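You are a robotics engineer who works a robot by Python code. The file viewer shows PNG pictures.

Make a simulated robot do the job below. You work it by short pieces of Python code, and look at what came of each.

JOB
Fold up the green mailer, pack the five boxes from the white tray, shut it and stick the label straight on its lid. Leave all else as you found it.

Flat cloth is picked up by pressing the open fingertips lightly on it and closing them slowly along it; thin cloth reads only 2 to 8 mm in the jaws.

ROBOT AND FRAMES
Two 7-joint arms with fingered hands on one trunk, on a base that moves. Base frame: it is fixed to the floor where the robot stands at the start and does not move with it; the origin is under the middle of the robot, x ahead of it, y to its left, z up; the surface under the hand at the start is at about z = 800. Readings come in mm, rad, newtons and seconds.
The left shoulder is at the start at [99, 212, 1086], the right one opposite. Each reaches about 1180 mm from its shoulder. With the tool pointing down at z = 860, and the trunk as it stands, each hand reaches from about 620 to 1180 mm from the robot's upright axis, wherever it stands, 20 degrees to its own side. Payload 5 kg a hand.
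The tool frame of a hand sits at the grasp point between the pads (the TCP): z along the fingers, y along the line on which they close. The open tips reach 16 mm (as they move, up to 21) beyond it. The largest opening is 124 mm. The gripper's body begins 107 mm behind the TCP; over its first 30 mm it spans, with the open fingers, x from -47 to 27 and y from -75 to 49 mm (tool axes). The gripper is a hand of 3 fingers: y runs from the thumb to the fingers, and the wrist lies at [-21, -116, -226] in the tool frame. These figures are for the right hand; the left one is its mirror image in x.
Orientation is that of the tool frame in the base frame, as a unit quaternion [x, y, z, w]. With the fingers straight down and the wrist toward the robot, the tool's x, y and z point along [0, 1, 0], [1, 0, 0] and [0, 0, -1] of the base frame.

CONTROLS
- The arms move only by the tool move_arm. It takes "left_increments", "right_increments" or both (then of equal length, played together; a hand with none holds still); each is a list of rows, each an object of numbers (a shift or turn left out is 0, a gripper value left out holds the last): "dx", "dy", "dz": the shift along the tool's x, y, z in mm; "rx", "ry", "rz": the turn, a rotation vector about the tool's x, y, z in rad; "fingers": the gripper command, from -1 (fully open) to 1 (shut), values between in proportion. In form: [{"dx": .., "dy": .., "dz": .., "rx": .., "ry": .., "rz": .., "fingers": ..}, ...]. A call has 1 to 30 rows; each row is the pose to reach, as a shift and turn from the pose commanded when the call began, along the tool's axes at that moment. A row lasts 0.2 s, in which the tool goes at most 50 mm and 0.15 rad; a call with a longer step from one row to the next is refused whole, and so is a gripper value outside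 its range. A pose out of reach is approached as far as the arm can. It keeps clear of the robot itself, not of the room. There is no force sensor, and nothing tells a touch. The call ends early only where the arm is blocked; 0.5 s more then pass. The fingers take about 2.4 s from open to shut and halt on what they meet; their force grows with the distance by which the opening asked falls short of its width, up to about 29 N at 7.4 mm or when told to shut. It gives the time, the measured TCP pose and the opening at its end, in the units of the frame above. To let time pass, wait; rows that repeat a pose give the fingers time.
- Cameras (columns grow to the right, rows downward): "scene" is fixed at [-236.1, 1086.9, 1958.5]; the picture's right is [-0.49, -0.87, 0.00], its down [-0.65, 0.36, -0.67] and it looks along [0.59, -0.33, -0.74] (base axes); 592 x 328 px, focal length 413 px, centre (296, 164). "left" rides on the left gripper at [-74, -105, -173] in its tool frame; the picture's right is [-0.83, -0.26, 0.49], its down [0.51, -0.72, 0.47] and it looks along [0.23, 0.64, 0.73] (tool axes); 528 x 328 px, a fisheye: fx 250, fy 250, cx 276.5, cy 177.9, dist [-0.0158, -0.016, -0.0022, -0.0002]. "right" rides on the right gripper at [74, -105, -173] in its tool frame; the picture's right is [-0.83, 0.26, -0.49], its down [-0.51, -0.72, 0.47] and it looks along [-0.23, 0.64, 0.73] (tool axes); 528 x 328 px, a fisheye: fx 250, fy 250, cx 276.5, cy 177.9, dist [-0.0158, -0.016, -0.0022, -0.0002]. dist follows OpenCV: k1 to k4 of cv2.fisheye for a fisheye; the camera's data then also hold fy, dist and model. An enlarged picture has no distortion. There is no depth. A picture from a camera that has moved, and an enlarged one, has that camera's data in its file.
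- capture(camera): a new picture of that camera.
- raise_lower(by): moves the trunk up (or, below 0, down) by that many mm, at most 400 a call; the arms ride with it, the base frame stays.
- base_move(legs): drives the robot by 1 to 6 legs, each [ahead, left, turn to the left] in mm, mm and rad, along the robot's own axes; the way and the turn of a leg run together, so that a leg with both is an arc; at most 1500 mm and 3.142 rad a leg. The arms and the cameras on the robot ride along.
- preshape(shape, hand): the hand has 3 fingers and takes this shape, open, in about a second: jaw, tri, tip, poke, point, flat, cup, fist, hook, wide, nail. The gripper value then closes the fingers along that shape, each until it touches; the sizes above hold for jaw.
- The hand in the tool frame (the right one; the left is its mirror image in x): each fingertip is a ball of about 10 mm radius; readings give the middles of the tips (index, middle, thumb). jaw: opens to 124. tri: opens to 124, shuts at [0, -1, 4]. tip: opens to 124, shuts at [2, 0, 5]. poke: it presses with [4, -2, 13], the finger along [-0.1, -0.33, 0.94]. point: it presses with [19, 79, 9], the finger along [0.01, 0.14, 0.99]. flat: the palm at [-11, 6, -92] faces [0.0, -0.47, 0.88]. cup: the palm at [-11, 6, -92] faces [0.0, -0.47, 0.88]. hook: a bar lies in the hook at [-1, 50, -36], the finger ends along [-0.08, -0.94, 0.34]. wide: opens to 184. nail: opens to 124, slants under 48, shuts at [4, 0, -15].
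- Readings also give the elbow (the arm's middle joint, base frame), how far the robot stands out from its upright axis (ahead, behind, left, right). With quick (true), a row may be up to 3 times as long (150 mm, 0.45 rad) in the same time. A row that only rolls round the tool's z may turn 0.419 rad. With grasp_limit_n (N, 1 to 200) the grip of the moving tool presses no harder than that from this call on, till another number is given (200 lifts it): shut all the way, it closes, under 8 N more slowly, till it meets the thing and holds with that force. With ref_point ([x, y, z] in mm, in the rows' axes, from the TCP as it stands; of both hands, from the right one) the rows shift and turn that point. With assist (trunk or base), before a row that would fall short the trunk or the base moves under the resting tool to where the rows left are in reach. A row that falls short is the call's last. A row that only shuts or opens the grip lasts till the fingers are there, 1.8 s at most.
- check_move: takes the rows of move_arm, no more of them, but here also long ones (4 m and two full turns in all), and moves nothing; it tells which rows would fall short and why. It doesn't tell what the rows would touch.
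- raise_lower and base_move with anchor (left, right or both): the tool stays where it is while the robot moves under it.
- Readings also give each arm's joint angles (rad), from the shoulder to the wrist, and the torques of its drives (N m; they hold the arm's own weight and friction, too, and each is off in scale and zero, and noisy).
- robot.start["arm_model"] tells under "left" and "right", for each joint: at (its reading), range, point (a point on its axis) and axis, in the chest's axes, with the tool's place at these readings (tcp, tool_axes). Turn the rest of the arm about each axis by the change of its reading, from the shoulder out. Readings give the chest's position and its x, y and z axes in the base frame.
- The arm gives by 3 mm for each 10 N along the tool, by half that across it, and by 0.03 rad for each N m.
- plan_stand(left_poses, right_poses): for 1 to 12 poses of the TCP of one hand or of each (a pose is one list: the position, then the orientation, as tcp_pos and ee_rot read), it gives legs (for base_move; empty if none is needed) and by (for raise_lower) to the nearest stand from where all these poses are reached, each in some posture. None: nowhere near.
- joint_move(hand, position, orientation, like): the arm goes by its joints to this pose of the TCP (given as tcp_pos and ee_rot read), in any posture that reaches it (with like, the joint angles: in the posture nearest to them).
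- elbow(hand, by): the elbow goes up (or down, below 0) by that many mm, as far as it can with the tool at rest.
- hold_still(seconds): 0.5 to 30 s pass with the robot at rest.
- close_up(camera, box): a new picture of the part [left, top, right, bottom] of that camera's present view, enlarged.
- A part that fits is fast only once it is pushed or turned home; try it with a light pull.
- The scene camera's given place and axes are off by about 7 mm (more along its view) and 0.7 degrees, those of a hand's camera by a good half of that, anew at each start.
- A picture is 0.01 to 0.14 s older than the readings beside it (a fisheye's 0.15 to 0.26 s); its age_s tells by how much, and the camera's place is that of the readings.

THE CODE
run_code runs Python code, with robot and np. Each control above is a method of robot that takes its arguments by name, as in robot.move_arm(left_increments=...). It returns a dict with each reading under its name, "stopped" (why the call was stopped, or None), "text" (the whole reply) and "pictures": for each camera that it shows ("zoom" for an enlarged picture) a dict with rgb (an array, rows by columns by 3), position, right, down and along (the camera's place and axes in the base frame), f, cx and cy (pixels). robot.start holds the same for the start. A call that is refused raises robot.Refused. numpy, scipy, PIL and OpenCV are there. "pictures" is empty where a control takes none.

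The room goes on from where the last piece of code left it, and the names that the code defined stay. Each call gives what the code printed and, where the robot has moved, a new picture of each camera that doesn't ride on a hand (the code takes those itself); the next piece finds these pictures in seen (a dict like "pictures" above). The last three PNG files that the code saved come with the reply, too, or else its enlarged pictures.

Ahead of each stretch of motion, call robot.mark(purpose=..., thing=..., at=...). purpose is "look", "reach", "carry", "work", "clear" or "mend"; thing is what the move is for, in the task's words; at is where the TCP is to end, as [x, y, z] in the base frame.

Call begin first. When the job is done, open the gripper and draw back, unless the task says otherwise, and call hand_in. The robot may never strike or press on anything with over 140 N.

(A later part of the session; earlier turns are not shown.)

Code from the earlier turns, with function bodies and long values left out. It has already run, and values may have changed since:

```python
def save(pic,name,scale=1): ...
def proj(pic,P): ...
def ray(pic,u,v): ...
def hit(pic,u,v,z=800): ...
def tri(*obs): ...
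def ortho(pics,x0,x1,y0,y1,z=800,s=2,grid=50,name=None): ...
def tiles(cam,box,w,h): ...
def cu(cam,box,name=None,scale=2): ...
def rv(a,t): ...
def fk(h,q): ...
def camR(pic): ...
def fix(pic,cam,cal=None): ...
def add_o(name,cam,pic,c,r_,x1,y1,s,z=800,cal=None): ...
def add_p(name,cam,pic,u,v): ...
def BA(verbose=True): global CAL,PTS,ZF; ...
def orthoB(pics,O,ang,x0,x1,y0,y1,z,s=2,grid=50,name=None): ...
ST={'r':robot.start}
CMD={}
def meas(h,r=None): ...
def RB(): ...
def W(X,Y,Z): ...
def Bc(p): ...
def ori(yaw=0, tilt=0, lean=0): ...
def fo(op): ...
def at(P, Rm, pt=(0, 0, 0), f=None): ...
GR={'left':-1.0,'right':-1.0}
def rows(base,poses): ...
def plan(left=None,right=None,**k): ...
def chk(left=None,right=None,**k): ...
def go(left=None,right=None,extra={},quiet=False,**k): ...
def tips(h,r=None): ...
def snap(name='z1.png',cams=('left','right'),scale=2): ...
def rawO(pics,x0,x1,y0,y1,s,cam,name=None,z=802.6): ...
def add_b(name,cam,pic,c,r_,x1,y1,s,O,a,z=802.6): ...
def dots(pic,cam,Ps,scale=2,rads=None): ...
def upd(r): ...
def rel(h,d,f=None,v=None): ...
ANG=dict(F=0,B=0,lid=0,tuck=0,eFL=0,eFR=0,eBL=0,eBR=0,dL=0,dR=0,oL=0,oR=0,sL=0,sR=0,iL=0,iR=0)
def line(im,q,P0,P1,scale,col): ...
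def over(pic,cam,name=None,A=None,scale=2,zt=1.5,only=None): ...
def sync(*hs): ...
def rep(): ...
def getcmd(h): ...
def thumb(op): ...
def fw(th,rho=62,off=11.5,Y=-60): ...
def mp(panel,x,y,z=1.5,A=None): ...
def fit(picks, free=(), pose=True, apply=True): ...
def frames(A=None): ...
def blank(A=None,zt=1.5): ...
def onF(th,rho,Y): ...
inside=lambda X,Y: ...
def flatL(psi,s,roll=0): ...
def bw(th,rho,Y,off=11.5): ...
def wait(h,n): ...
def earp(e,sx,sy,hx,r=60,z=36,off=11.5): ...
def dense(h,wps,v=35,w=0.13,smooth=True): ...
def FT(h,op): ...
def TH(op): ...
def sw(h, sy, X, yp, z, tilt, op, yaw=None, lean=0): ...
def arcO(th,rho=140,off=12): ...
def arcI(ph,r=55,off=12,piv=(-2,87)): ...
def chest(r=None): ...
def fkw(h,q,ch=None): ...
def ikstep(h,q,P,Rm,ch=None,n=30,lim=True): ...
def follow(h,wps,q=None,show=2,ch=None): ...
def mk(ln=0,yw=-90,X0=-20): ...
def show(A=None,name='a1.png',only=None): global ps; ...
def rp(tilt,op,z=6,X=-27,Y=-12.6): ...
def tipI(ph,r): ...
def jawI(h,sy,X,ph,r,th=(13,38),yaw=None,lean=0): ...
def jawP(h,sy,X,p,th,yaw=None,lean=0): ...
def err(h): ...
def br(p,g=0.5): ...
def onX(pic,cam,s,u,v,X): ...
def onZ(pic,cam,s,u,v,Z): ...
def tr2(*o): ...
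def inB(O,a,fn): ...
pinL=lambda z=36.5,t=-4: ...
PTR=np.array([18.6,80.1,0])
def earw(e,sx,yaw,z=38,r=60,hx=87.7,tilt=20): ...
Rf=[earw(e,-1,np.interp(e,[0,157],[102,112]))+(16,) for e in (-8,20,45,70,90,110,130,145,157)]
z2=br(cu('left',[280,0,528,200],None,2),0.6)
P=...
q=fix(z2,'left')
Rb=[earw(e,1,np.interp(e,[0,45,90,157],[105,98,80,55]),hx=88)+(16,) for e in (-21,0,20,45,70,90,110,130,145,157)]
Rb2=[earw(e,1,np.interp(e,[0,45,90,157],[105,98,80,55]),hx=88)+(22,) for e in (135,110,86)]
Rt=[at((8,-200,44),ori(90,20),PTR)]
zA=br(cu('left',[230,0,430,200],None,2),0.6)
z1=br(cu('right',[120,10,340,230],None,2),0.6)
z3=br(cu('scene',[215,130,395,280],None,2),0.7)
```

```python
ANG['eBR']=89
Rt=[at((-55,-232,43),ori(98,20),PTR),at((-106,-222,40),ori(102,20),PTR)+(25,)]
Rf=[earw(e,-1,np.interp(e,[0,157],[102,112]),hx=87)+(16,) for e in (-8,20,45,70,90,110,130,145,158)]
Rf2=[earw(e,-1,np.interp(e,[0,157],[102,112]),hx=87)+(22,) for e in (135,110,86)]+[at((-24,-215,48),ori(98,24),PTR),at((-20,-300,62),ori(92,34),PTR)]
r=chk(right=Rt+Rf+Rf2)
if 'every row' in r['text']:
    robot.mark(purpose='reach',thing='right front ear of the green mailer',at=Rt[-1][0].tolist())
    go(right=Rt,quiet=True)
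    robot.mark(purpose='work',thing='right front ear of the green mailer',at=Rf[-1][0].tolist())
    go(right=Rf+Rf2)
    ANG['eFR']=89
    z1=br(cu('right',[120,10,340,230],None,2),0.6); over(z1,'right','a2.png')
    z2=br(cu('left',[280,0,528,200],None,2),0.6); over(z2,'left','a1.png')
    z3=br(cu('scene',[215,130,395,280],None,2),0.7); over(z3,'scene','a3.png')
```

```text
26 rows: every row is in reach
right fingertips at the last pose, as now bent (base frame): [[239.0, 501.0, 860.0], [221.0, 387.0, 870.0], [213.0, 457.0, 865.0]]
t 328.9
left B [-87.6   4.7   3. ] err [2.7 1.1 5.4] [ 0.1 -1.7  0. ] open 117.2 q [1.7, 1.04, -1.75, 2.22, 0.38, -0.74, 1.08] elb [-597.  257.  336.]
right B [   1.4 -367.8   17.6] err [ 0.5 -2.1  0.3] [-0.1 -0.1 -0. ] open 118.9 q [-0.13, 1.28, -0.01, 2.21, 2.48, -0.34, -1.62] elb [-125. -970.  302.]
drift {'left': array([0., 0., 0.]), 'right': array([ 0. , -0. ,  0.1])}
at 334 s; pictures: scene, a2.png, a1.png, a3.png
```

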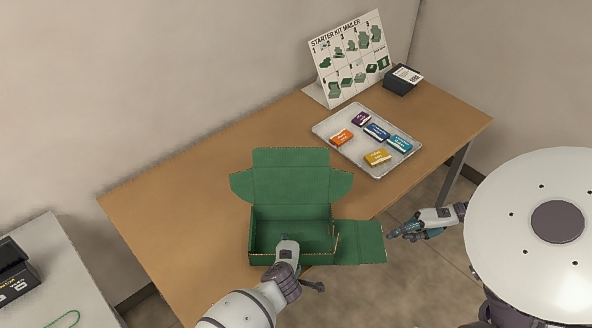

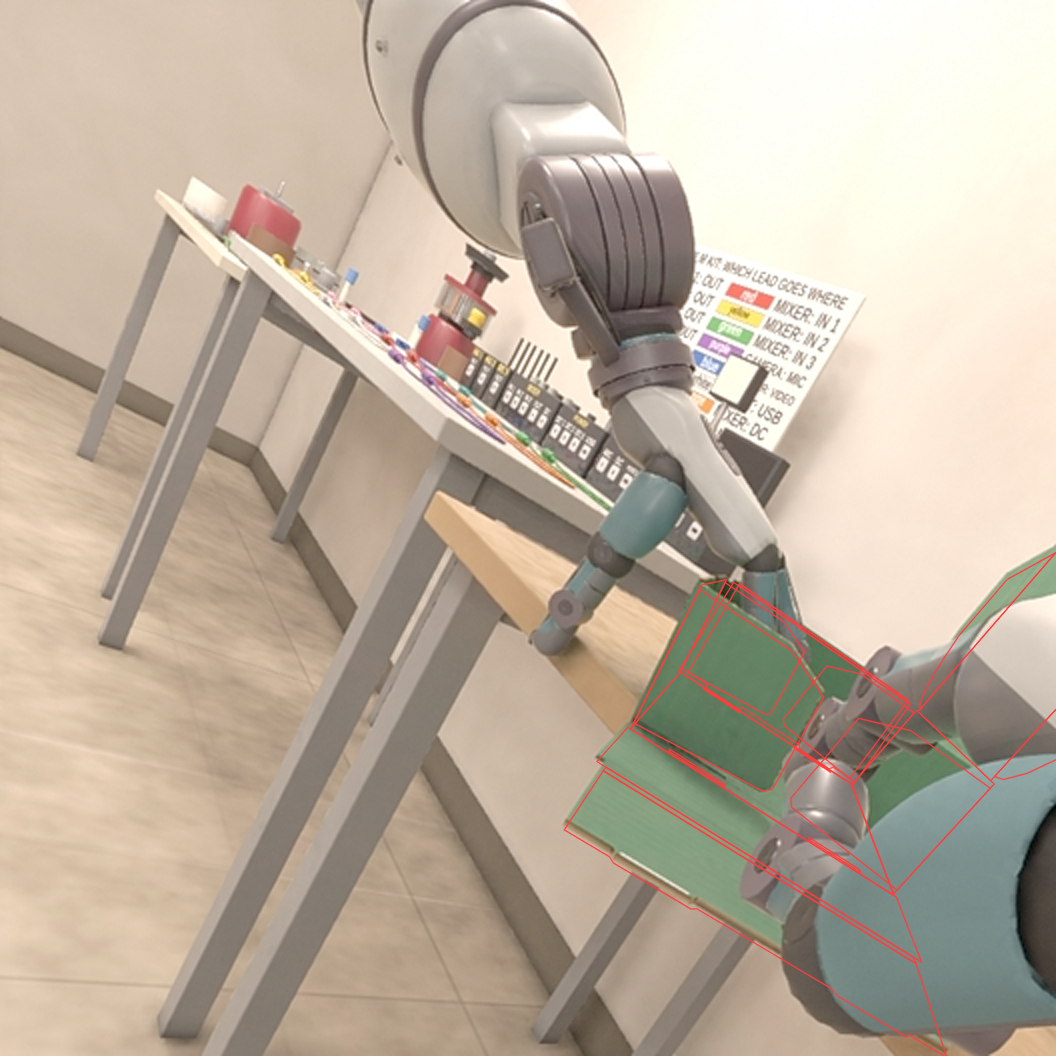

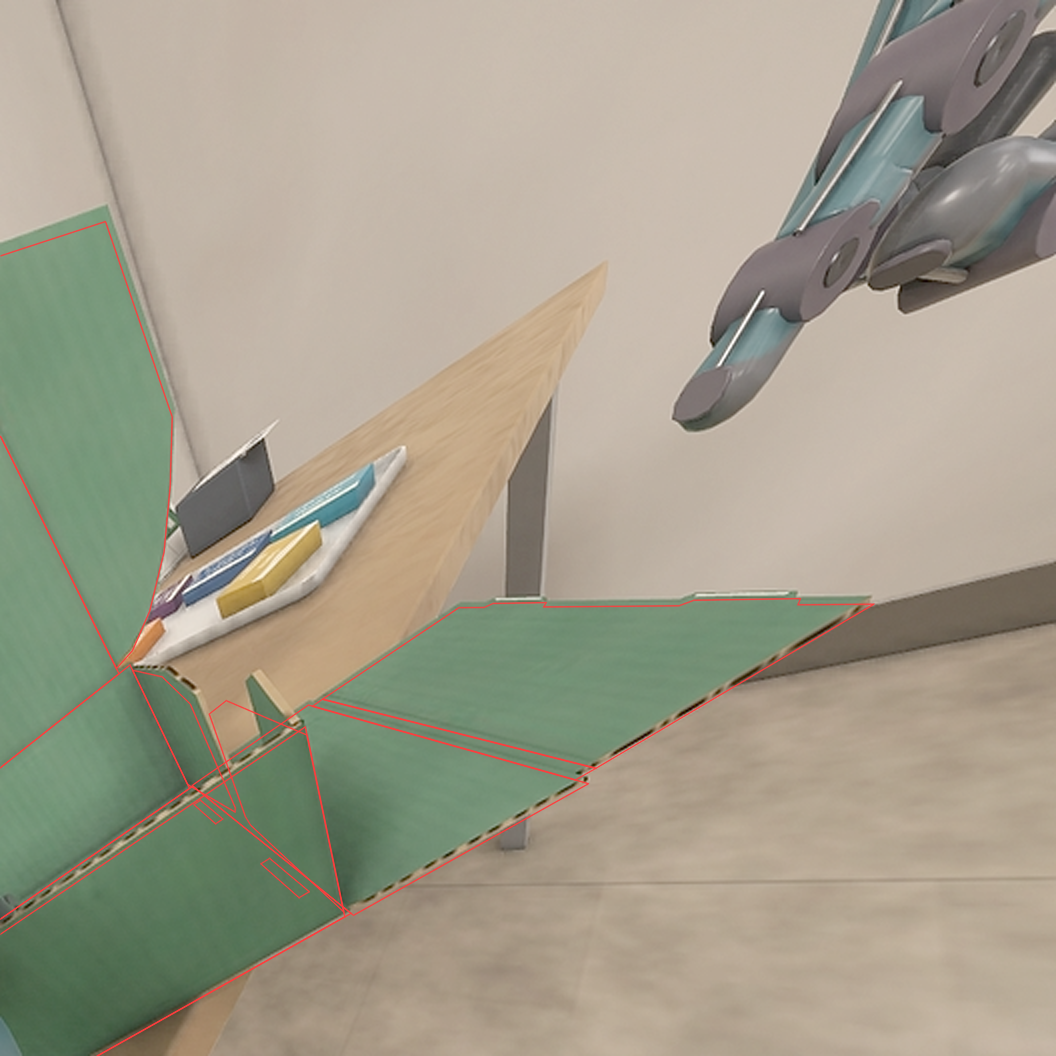

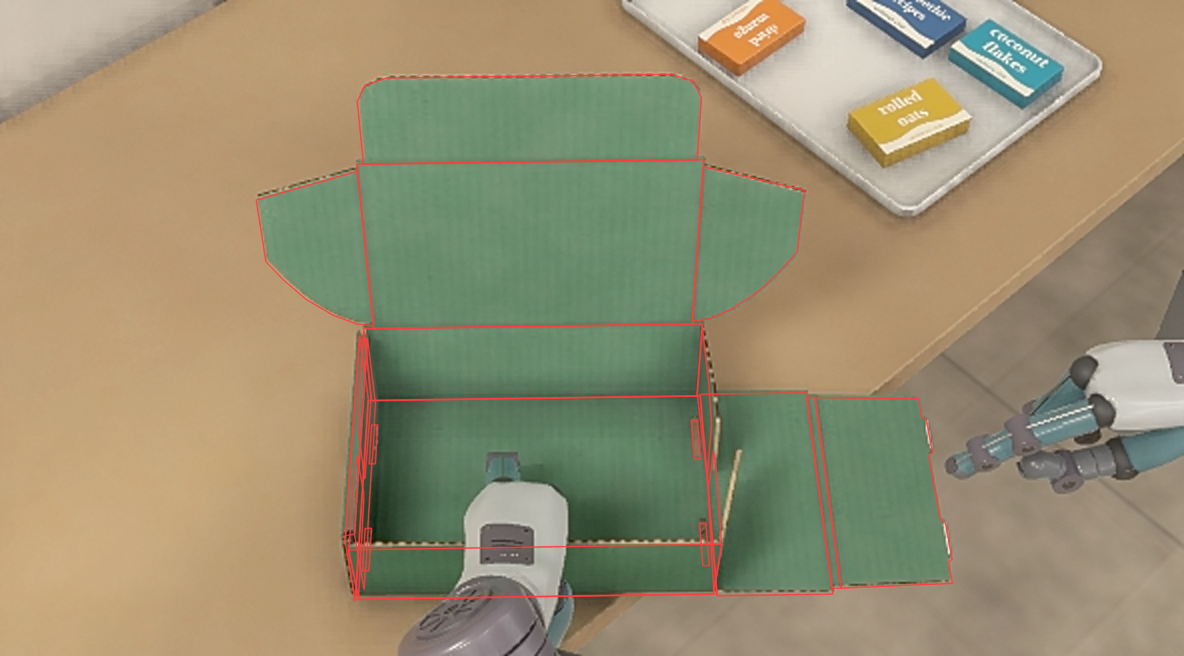

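```python
ANG['eFR']=75
robot.mark(purpose='reach',thing='right side wall of the green mailer',at=W(-20,-275,-80).tolist())
upd(robot.preshape(shape='jaw',hand='right')); GR['right']=-1; rep()
def mkR(yw=90,X0=-18,ln=0):
    s=lambda yp,z,tl,op,k=1,X=X0: sw('right',-1,X,yp,z,tl,op,yaw=90+k*(yw-90),lean=k*ln)
    A=[s(203,30,58,105,0,-12),s(198,-25,80,90,0),s(140,-34,85,80,0)]
    B=[s(*arcO(th,140,np.interp(th,[0,30,60,90],[30,21,14,12])),np.interp(th,[0,30,60,90],[85,75,62,50]),78,np.interp(th,[0,30,90],[0,0,1]))+(25,) for th in range(10,91,10)]
    C=[s(*tipI(ph,55),48,78)+(16,) for ph in (15,30,45,60)]+[s(-46.3,112,46,72)+(10,),s(-45.5,102.5,42,66)+(7,)]
    j=lambda X,p,th,k,v: jawP('right',-1,X,p,th,yaw=90+k*(yw-90),lean=k*ln)+(v,)
    D=[j(-15,(-47,91),(19,42),.9,7),j(-14,(-47.5,80),(18,40),.8,7),j(-13,(-46,70),(17,39),.6,7),j(-12,(-42,60),(15.5,38),.4,7)]
    E=[j(-11,(-36,50),(14,37.5),.2,4),j(-10,(-28,42),(13,37),0,3),j(-10,(-18.5,36),(12,36.5),0,3),at((-10,-124.75,35.5),ori(90,-4),(-3,0,4),1.0)+(0.3,)]
    return A,B,C,D,E
for yw in (90,100,80):
    A,B,C,D,E=mkR(yw); print(yw); r=chk(right=A+B+C+D+E); print(follow('right',A+B+C,show=0).round(2),follow('right',A+B+C+D+E,show=0).round(2))
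print([round(inside(15,-268)),round(inside(15,-299))])
```

```text
t 335.2
left B [-87.7   4.6   3.1] err [2.6 1.1 5.4] [ 0.1 -1.7 -0. ] open 117.5 q [1.7, 1.04, -1.75, 2.22, 0.38, -0.74, 1.08] elb [-597.  257.  336.]
right B [   1.4 -367.9   17.5] err [-0.3 -1.9 -0.6] [-0.1 -0.  -0. ] open 114.2 q [-0.13, 1.28, -0.01, 2.21, 2.48, -0.34, -1.62] elb [-125. -970.  302.]
drift {'left': array([-0. , -0.2,  0.1]), 'right': array([ 0.7, -0.3,  0.8])}
90
36 rows: every row is in reach
right fingertips at the last pose, as now bent (base frame): [[352.0, 724.0, 831.0], [374.0, 712.0, 829.0], [294.0, 592.0, 842.0]]
[ 1.4  1.1 -1.5  2.2  2.5  0.2 -1.5] [ 2.7  0.3 -2.6  2.1  2.9  0.2 -0.8]
100
36 rows: every row is in reach
right fingertips at the last pose, as now bent (base frame): [[352.0, 724.0, 831.0], [374.0, 712.0, 829.0], [294.0, 592.0, 842.0]]
[ 1.1  1.  -1.1  2.1  2.  -0.2 -1. ] [ 2.7  0.3 -2.6  2.1  2.9  0.2 -0.8]
80
36 rows: right hand would fall short: row 24, 25, 26, 27, 28, 29, 30 (row 24: joint 3, 5 at its end (1 is at the shoulder); short by 2.0 mm and 0.052 rad; another posture of the arm reaches the last pose; with assist the robot looks for a place from which the rows are in reach)
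right fingertips at the last pose, as now bent (base frame): [[352.0, 724.0, 831.0], [374.0, 712.0, 829.0], [294.0, 592.0, 842.0]]
[ 1.1  1.  -1.2  2.3  2.8  0.4 -1.9] [ 2.7  0.3 -2.6  2.1  2.9  0.2 -0.8]
[-61, -81]
at 339 s; pictures: scene
```

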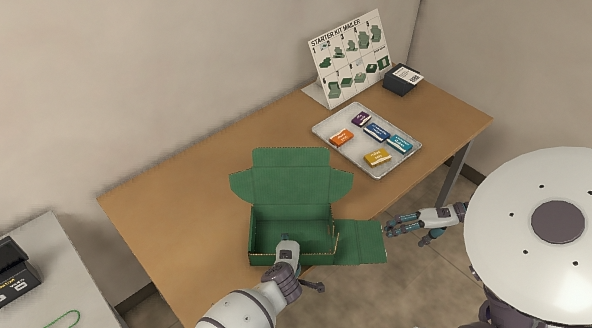

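```python
A,B,C,D,E=mkR(97)
r=chk(right=A+B+C+D+E)
go(right=A,quiet=True)
robot.mark(purpose='work',thing='right side wall of the green mailer',at=B[4][0].tolist())
go(right=[w[:3]+(18,) for w in B[:5]])
z2=br(cu('left',[280,0,528,200],None,2),0.6); over(z2,'left','a1.png',A={'oR':50,'eFR':85})
z3=br(cu('scene',[215,130,395,280],None,2),0.7); over(z3,'scene','a3.png',A={'oR':50,'eFR':85})
```

```text
36 rows: every row is in reach
right fingertips at the last pose, as now bent (base frame): [[352.0, 724.0, 831.0], [374.0, 712.0, 829.0], [294.0, 592.0, 842.0]]
t 346.7
left B [-87.6   4.4   3.1] err [2.8 1.  5.3] [ 0.2 -1.8 -0.1] open 117.6 q [1.71, 1.05, -1.75, 2.23, 0.38, -0.74, 1.08] elb [-599.  260.  334.]
right B [ -25.6 -255.1   54.8] err [-4.6 -0.5 -0.2] [-0.   0.2  0.1] open 78.5 q [0.13, 0.52, 0.01, 2.08, 2.3, -0.78, -1.67] elb [-300. -821.   29.]
drift {'left': array([-0.1, -0.1,  0.1]), 'right': array([-0.5, -0.3, -0.1])}
at 351 s; pictures: scene, a1.png, a3.png
```

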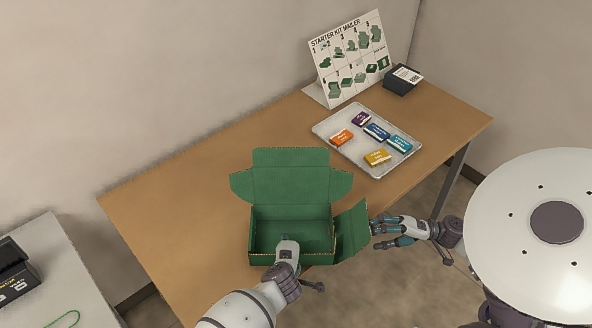

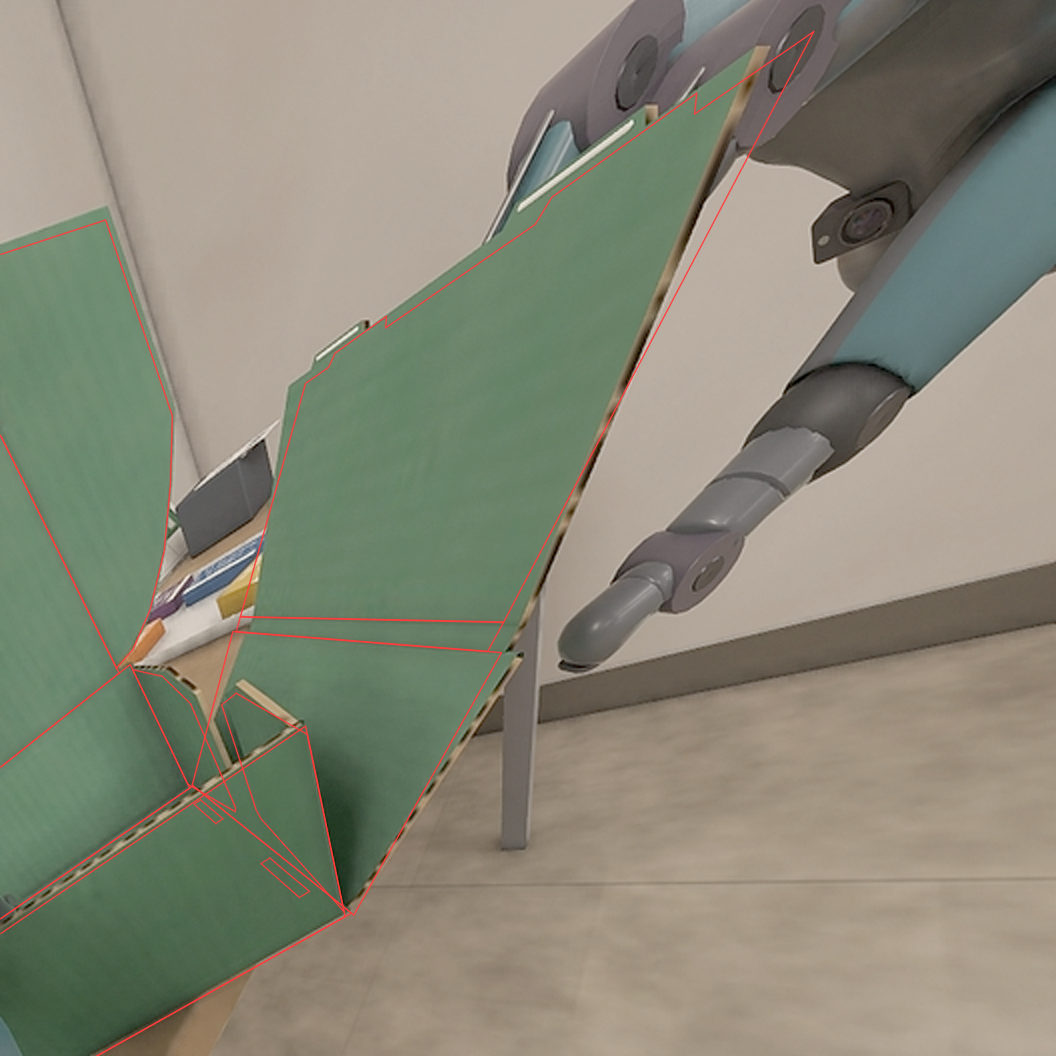

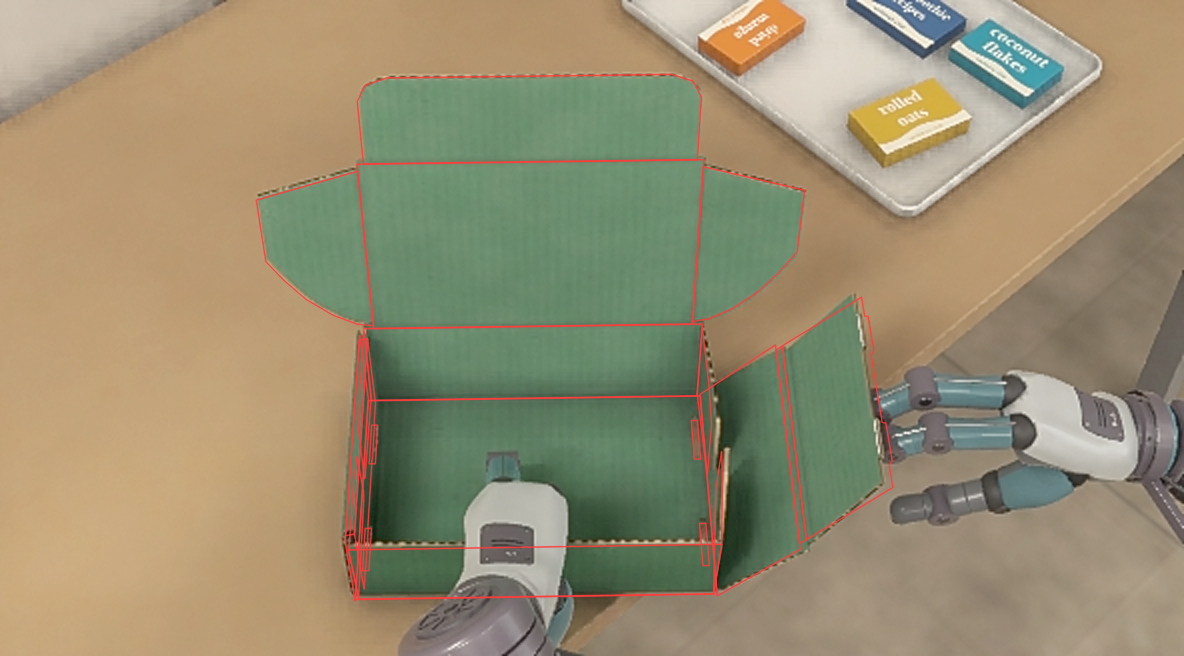

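```python
r=chk(right=B[5:]+C+D+E)
if 'every row' in r['text']:
    robot.mark(purpose='work',thing='right side wall and inner wall of the green mailer',at=C[-1][0].tolist())
    go(right=B[5:]+C)
    A_={'oR':86,'sR':45,'iR':45,'eFR':87}
    z2=br(cu('left',[300,0,440,160],None,2),0.6); save(z2,'a1.png',2)
    z1=br(cu('right',[108,120,288,300],None,2),0.6); save(z1,'a2.png',2)
    z3=br(cu('scene',[255,170,375,280],None,2),0.7); over(z3,'scene','a3.png',A=A_,only=['oR','sR','iR','base'])
    print(tips('right').round(1))
```

```text
22 rows: every row is in reach
right fingertips at the last pose, as now bent (base frame): [[343.0, 702.0, 831.0], [365.0, 692.0, 832.0], [305.0, 612.0, 839.0]]
t 355.7
left B [-88.7   5.5   4.1] err [1.6 2.1 6.3] [ 0.3 -1.7  0. ] open 117.6 q [1.71, 1.05, -1.75, 2.22, 0.38, -0.75, 1.08] elb [-596.  258.  332.]
right B [ -17.8 -118.    76.2] err [-0.6 -5.4 -2.1] [ 0.1  0.  -0. ] open 47.8 q [0.8, 0.88, -0.7, 2.13, 1.51, -0.39, -0.65] elb [ -41. -785.  132.]
drift {'left': array([0., 0., 0.]), 'right': array([-0. ,  5. ,  1.3])}
[[ -29.7  -95.1   93.8]
 [  -6.3  -91.7   94.9]
 [ -17.5 -137.4   56.1]]
at 361 s; pictures: scene, a1.png, a2.png, a3.png
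```

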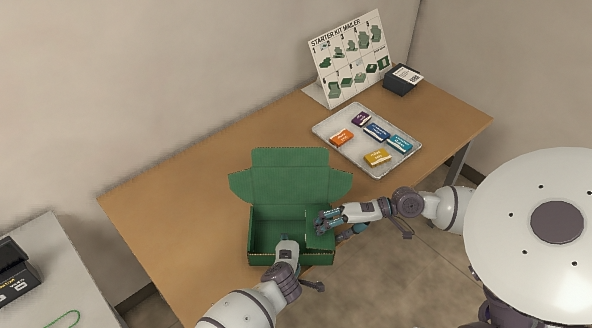

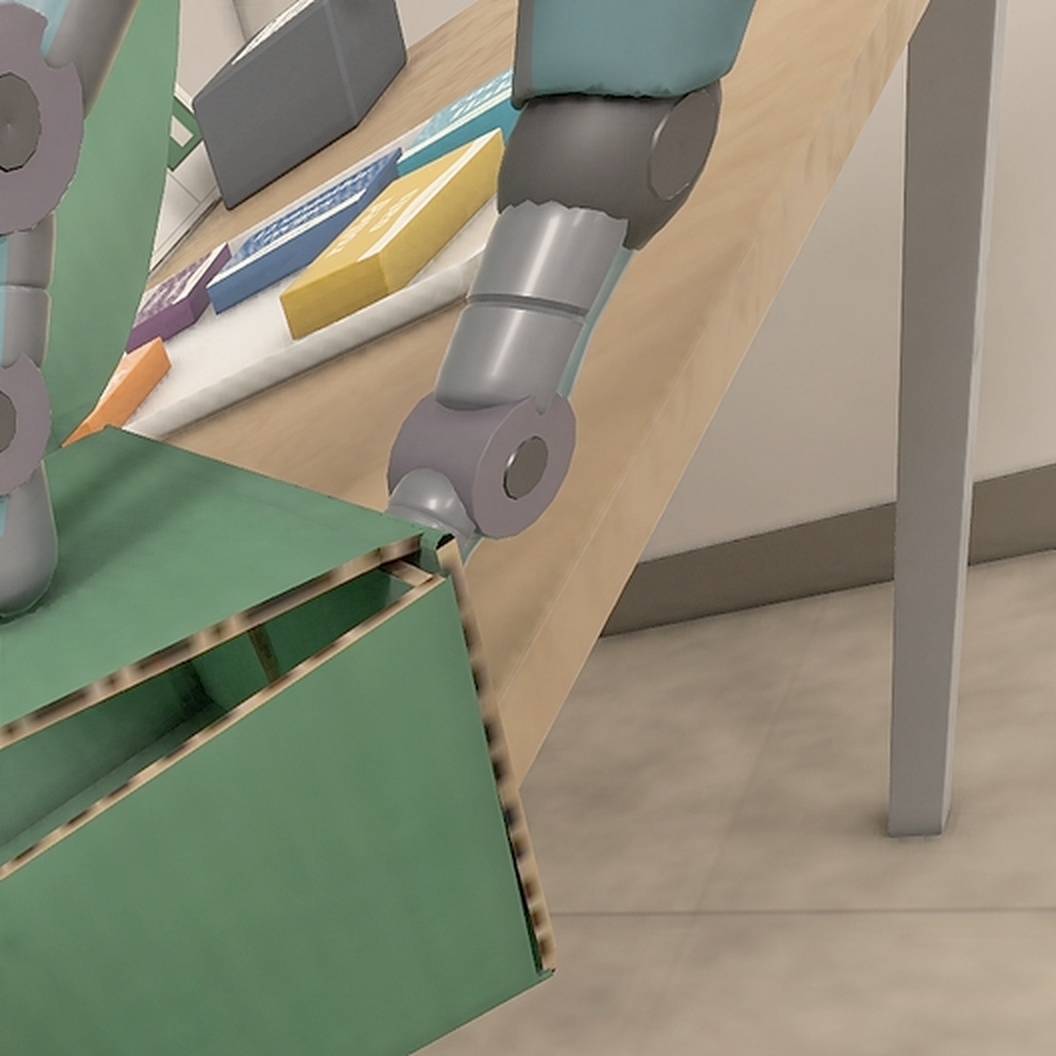

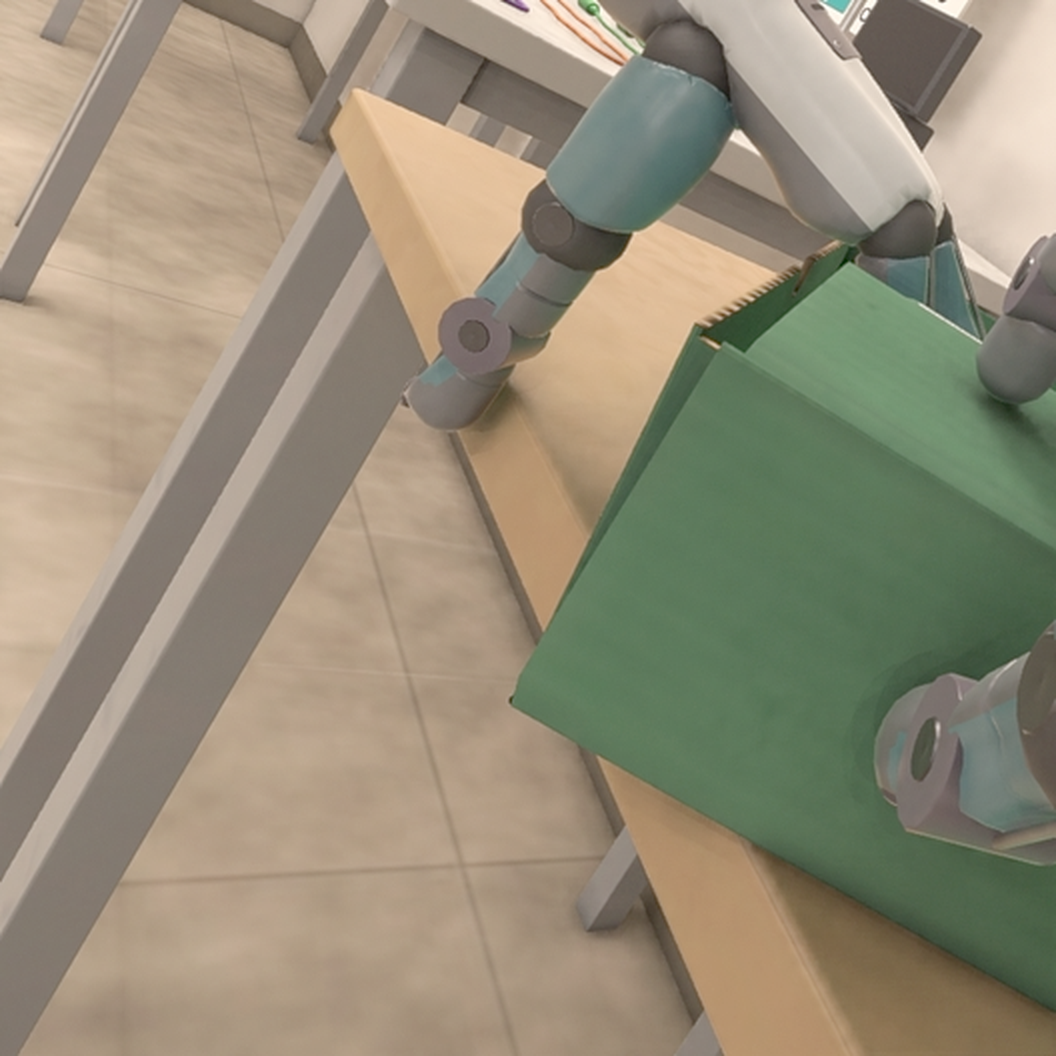

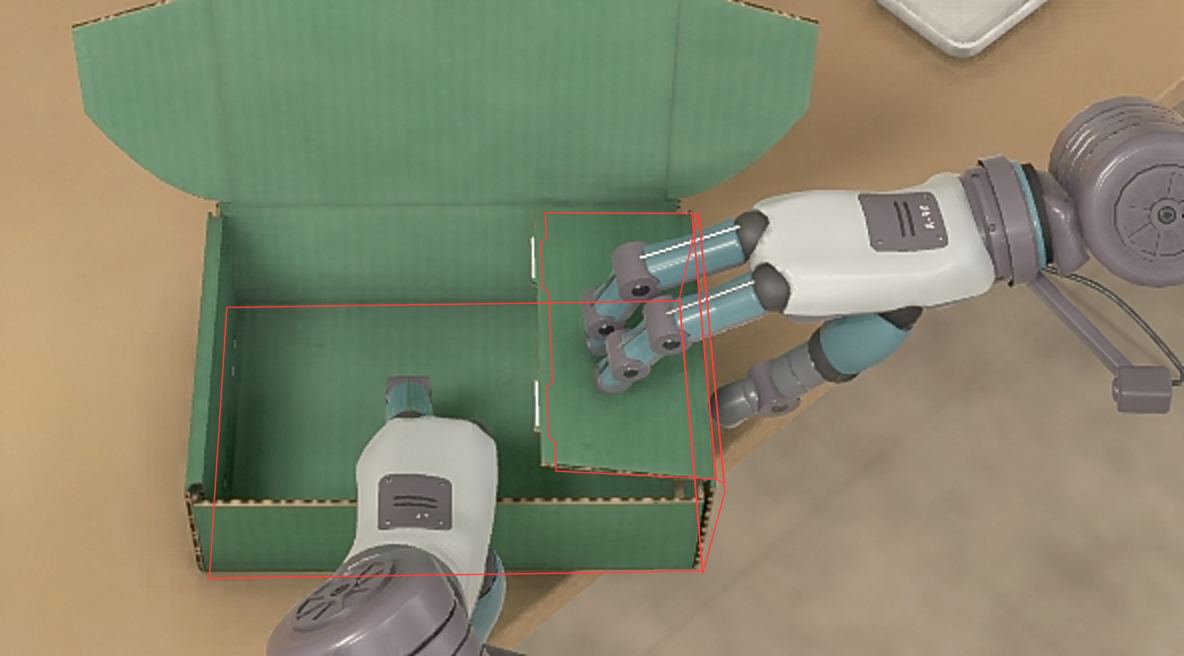

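```python
def ftips(h):
    key=h+' fingertips at the last pose, as now bent (base frame)'
    return np.array([Bc(p) for p in robot.check_move(**{h+'_increments':[dict(dx=0.)]})[key]])
print(ftips('right').round(1), Bc(C[-1][0]), Bc(CMD['right'][0]), ST['r']['right_fingertips'])
P=[(z2,'left',2,453,538,'oR',-86,-210,0),(z2,'left',2,552,973,'base',-86,-128,0),(z2,'left',2,449,577,'F',-165.5,-125.5,0),(z2,'left',2,107,427,'iR',81.5,-216.5,0),(z2,'left',2,253,630,'eFR',-146.5,-205.5,1.5),
(z1,'right',2,724,344,'oR',-86,-210,0),(z1,'right',2,511,702,'base',-86,-128,0),(z1,'right',2,695,325,'F',-165.5,-125.5,0),(z1,'right',2,851,263,'iR',-79,-296,0),
(z3,'scene',2,541,464,'iR',-79,-296,0),(z3,'scene',2,537,208,'iR',79,-296,0),(z3,'scene',2,200,569,'base',-86,129,0),(z3,'scene',2,186,497,'F',-165.5,126.5,0),(z3,'scene',2,73,27,'dL',298,190,3),(z3,'scene',2,818,25,'dR',298,-190,3)]
ANG.update(oR=90,sR=42,iR=42,eFR=95)
fit(P,free=('oR','sR','F','B','eFR'))
print(ftips('right').round(1))
```

```text
[[ -31.1  -83.5  101. ]
 [  -6.1  -79.5  102. ]
 [ -13.4 -147.6   45. ]] [ -17.2 -117.6   77. ] [ -17.2 -112.6   78.3] [[9.1, 29.7, 3.2], [-14.6, 30.9, 2.7], [2.1, -27.8, 1.9]]
shift [ 1.9  2.5 -1.3] {'oR': 88.5, 'sR': 43.5, 'F': 88.4, 'B': 84.2, 'eFR': 93.2} res [2.4 5.  2.4 3.9 8.7 2.  2.4 4.1 0.7 0.4 0.9 2.5 1.7 0.6 2. ]
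pose [400.1 761.  800. ] -28.848044754623135
[[ -31.1  -86.8  101. ]
 [  -6.2  -82.2  102. ]
 [ -12.  -150.4   45. ]]
at 364 s; pictures: scene
```

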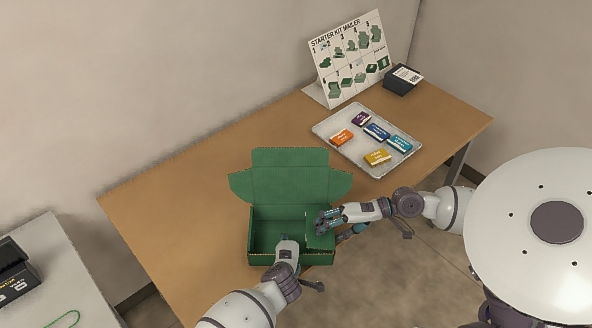

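```python
ST['r']['right_fingertips']=[[8.8,43,4.3],[-16.2,43,4.4],[0,-43.5,3.5]]; sync('right'); print(Bc(CMD['right'][0]),Bc(C[-1][0]))
z2=br(cu('left',[310,60,400,150],None,2),0.5); save(z2,'a1.png',2)
z1=br(cu('right',[180,130,300,260],None,2),0.6); save(z1,'a2.png',2)
z3=br(cu('scene',[290,195,360,275],None,2),0.7); save(z3,'a3.png',2)
```

```text
[ -17.  -119.9   76.2] [ -16.5 -120.5   77. ]
at 370 s; pictures: scene, a1.png, a2.png, a3.png
```

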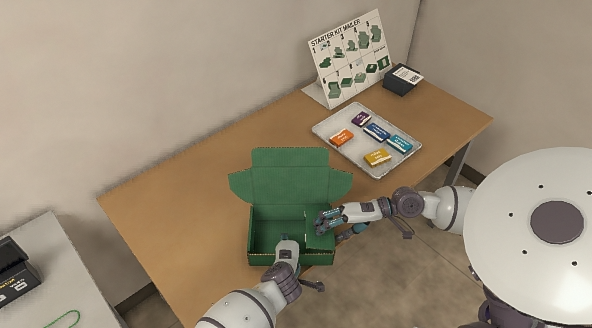

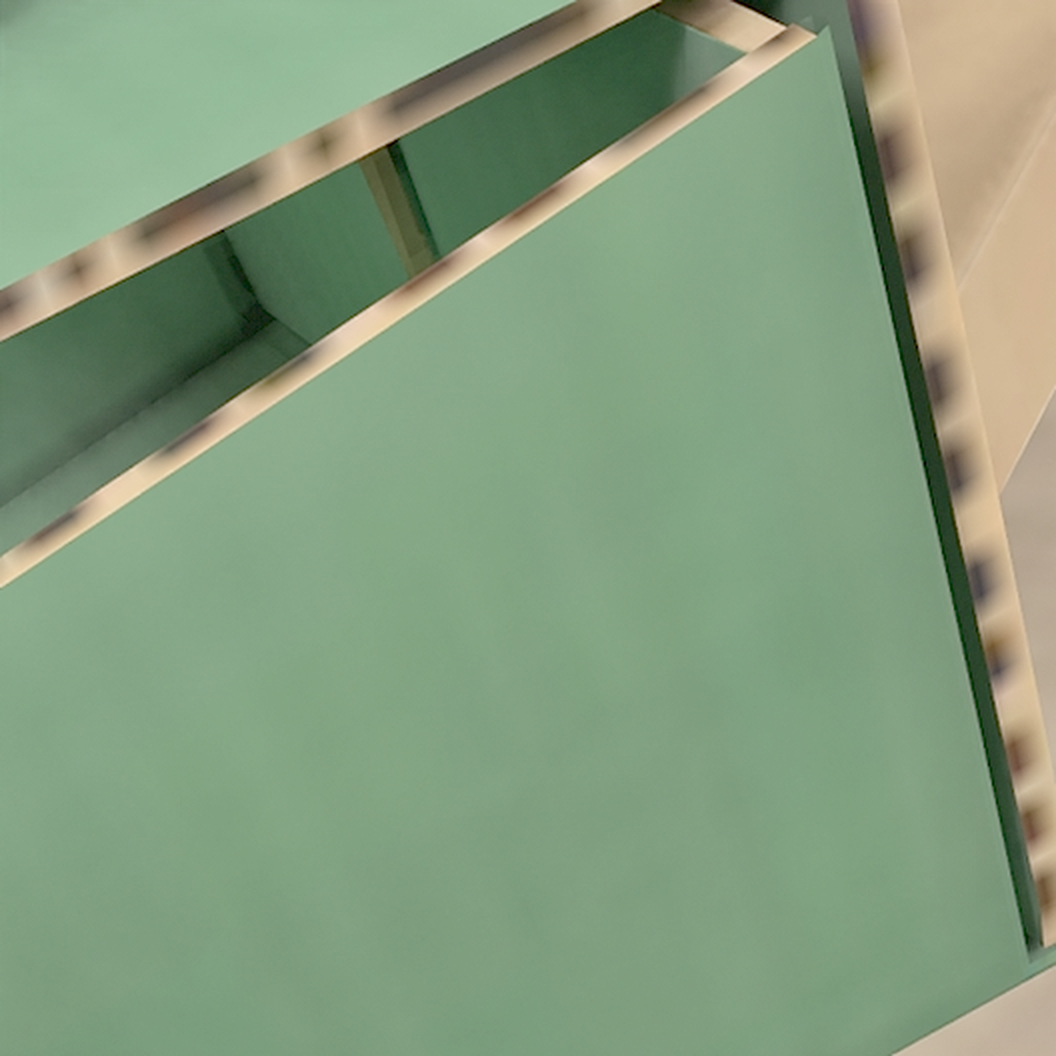

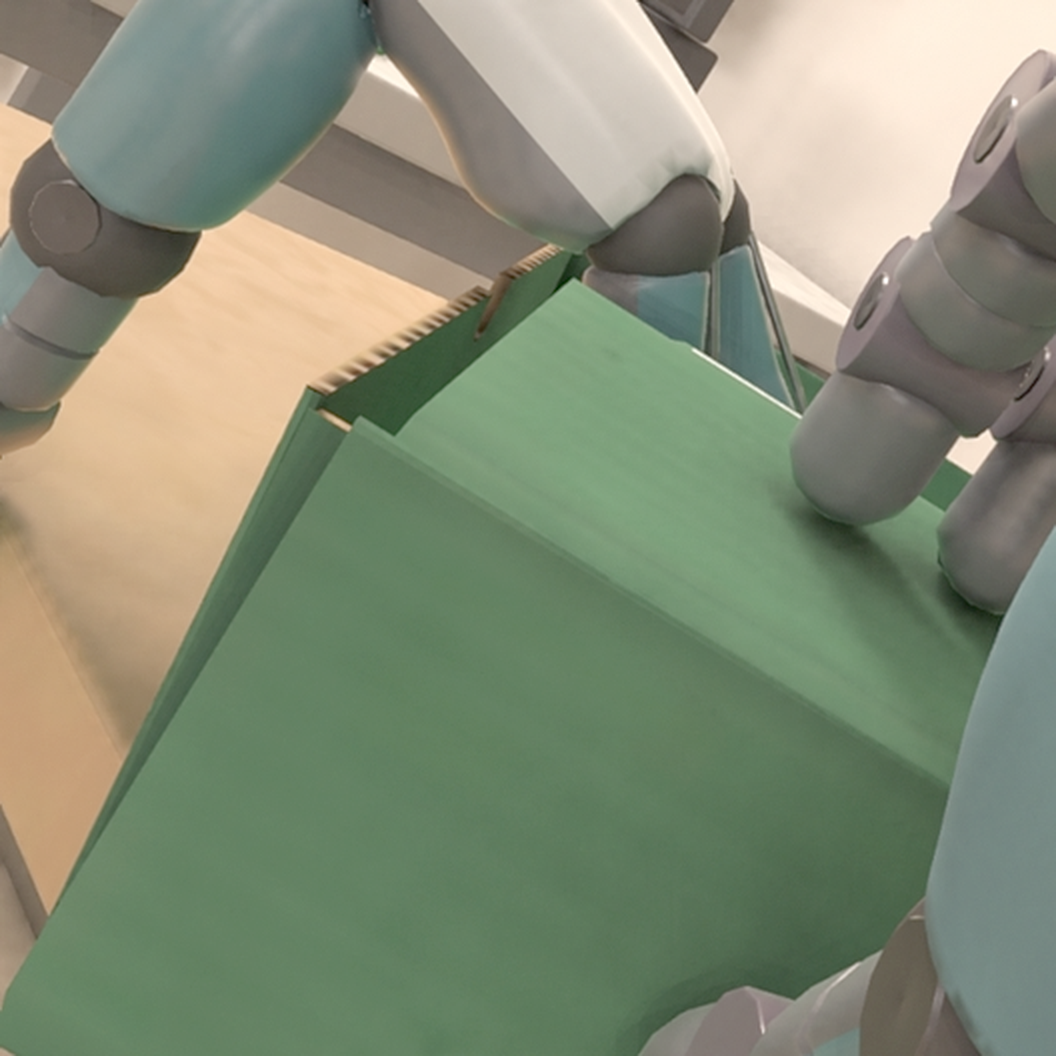

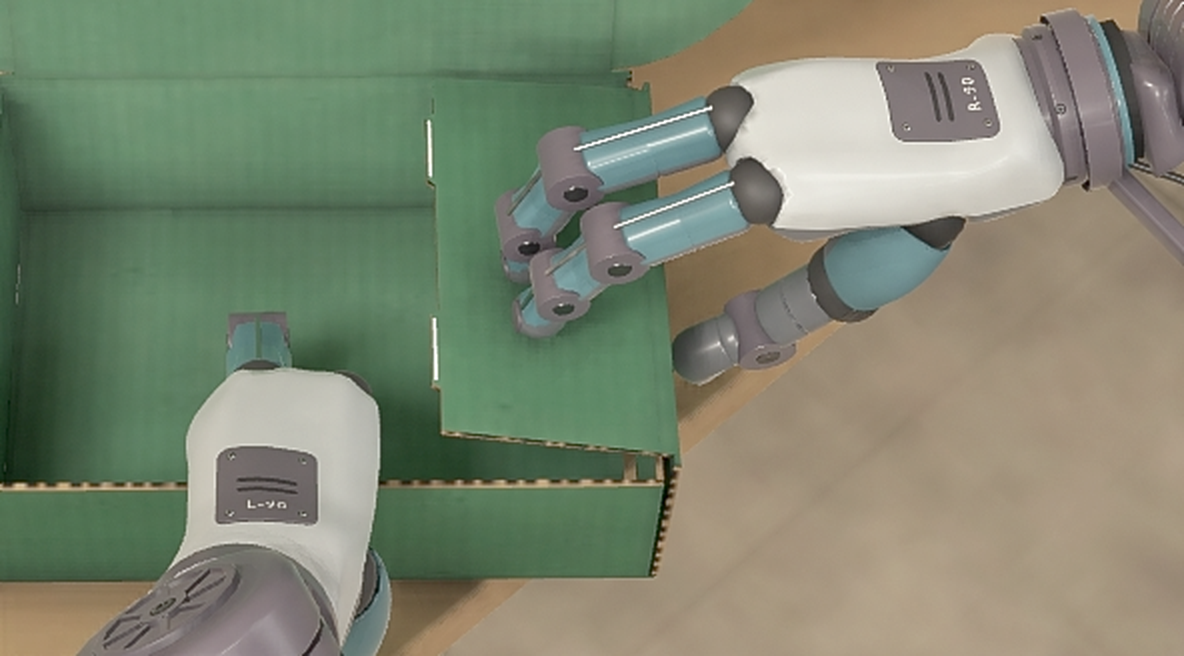

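```python
s=lambda X,yp,z,tl,op,yw: sw('right',-1,X,yp,z,tl,op,yaw=yw)
D1=[s(-17,-43,91,37,66,97)+(7,),s(-16,-43,81,32,66,96)+(7,)]
D2=[s(-15,-41.5,71,26,66,95)+(7,),s(-14,-38.5,62,21,66,93)+(7,)]
j=lambda X,p,th,yw,v: jawP('right',-1,X,p,th,yaw=yw)+(v,)
E=[j(-12,(-34,53),(16,39),91,3),j(-10,(-27,45),(13,38),90,3),j(-10,(-18.5,38),(12,38),90,3),at((-10,-124.75,37),ori(90,-4),(-3,0,4),1.0)+(0.3,)]
r=chk(right=D1+D2+E)
robot.mark(purpose='work',thing='right inner wall of the green mailer',at=D2[-1][0].tolist())
go(right=D1,quiet=True); print(err('right'),ST['r']['right_opening'])
if np.linalg.norm(err('right'))<5: go(right=D2)
z2=br(cu('left',[270,10,430,170],None,2),0.5); save(z2,'a1.png',2)
z3=br(cu('scene',[290,195,360,275],None,2),0.7); save(z3,'a3.png',2)
print(tips('right').round(1))
```

```text
17 rows: every row is in reach
right fingertips at the last pose, as now bent (base frame): [[341.0, 699.0, 833.0], [363.0, 688.0, 833.0], [307.0, 620.0, 841.0]]
[ 0.4 -0.9  1.9] 66.3
t 375.1
left B [-90.2   2.1   3.4] err [2.2 2.9 5.2] [ 0.4 -1.7  0.2] open 118.1 q [1.7, 1.04, -1.75, 2.22, 0.38, -0.75, 1.08] elb [-603.  242.  332.]
right B [ -16.  -130.6   52. ] err [-0.8  1.2  1.8] [0.2 0.  0.2] open 65.3 q [0.9, 0.83, -0.72, 2.2, 0.98, -0.81, -0.06] elb [  -8. -755.  129.]
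drift {'left': array([-0. ,  0.4,  0.4]), 'right': array([ 0.1, -0.5, -0.5])}
[[ -26.5  -88.7   62.6]
 [  -2.9  -89.5   63.9]
 [ -14.2 -170.8   33.1]]
at 379 s; pictures: scene, a1.png, a3.png
```

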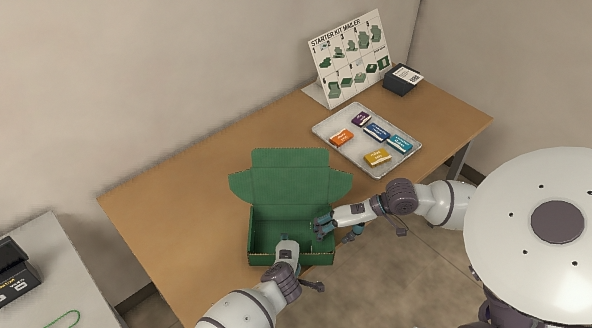

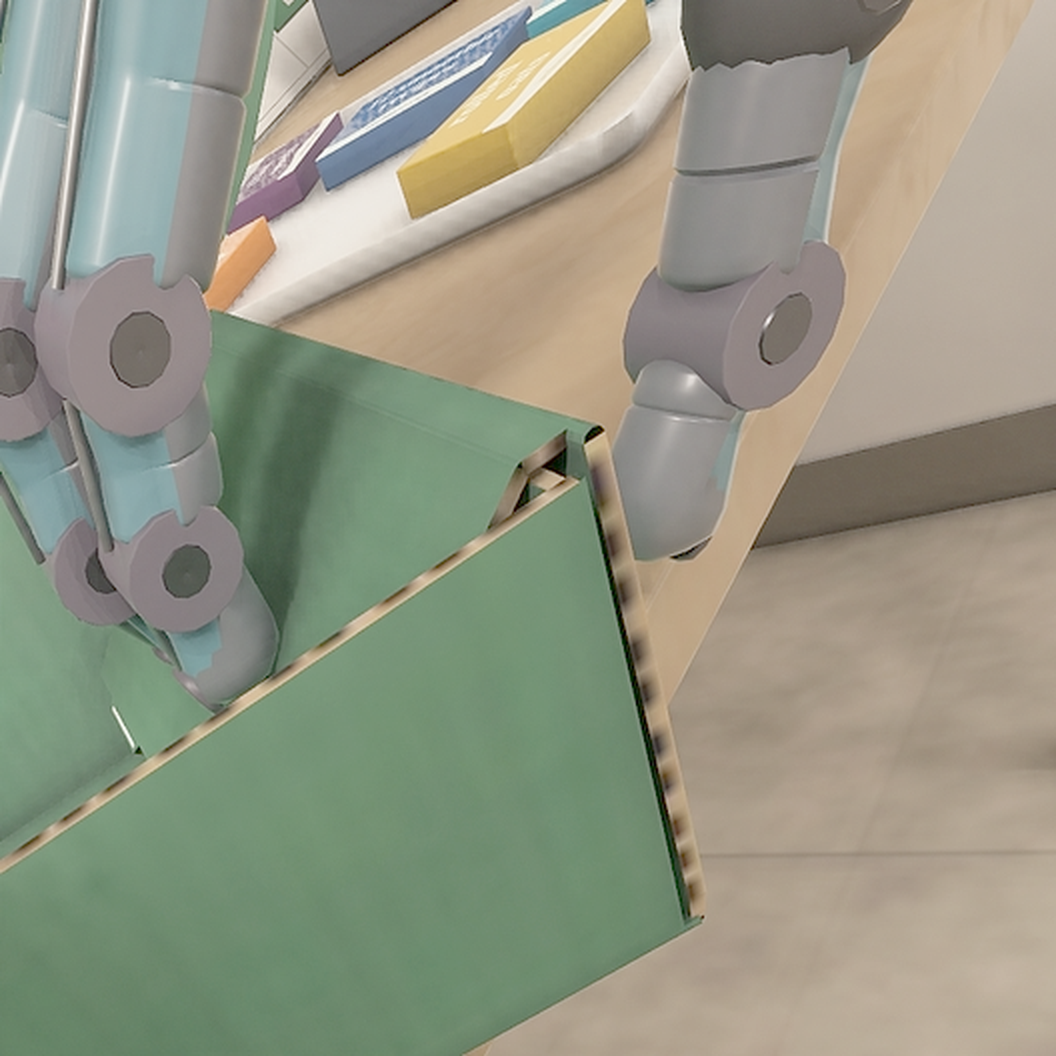

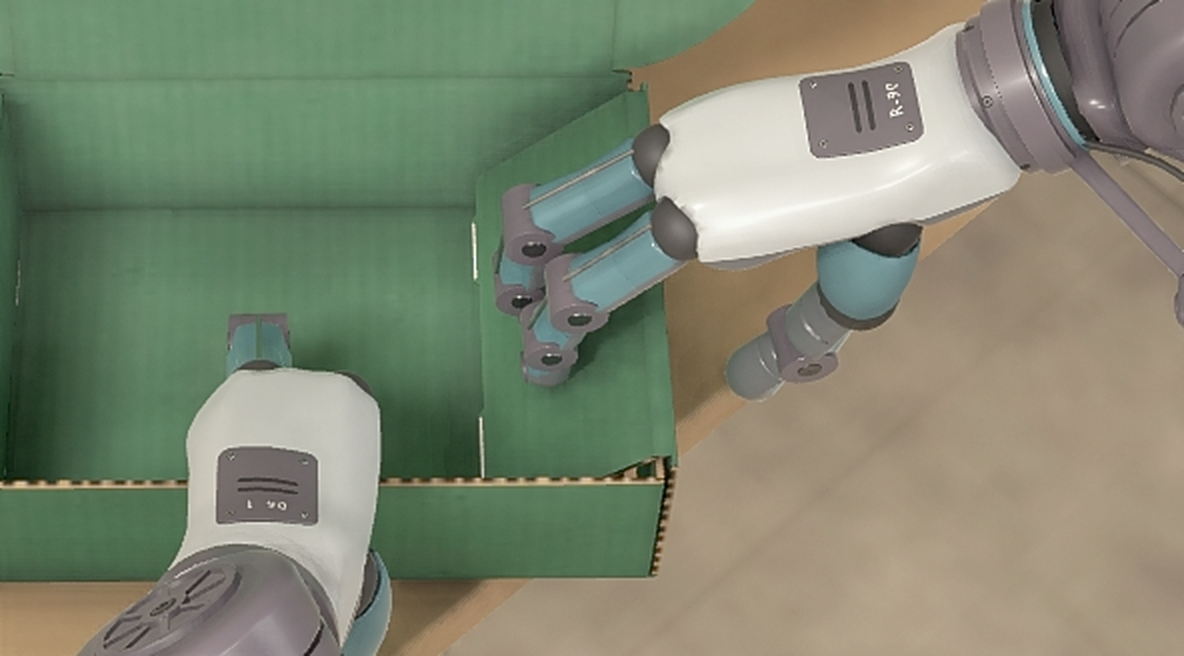

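```python
r=chk(right=E)
robot.mark(purpose='work',thing='right inner wall tabs of the green mailer',at=E[-1][0].tolist())
go(right=E+[(E[-1][0]+[0,0,-0.5],E[-1][1],1.0,0.1)],quiet=True)
print(ST['r']['right_opening'],ST['r']['right_fingertips'],err('right'))
z3=br(cu('scene',[290,195,360,275],None,2),0.6); save(z3,'a3.png',2)
z2=br(cu('left',[270,10,430,170],None,2),0.5); save(z2,'a1.png',2)
print(tips('right').round(1))
```

```text
13 rows: every row is in reach
right fingertips at the last pose, as now bent (base frame): [[342.0, 699.0, 834.0], [363.0, 688.0, 834.0], [307.0, 620.0, 842.0]]
23.9 [[7.3, 20.8, 3.3], [-16.3, 21.4, 3.3], [0.8, -17.2, 2.0]] [-0.4  0.2  1. ]
[[ -20.8 -103.8   36.8]
 [   2.8 -103.1   36.8]
 [ -14.1 -141.6   40.6]]
at 385 s; pictures: scene, a3.png, a1.png
```

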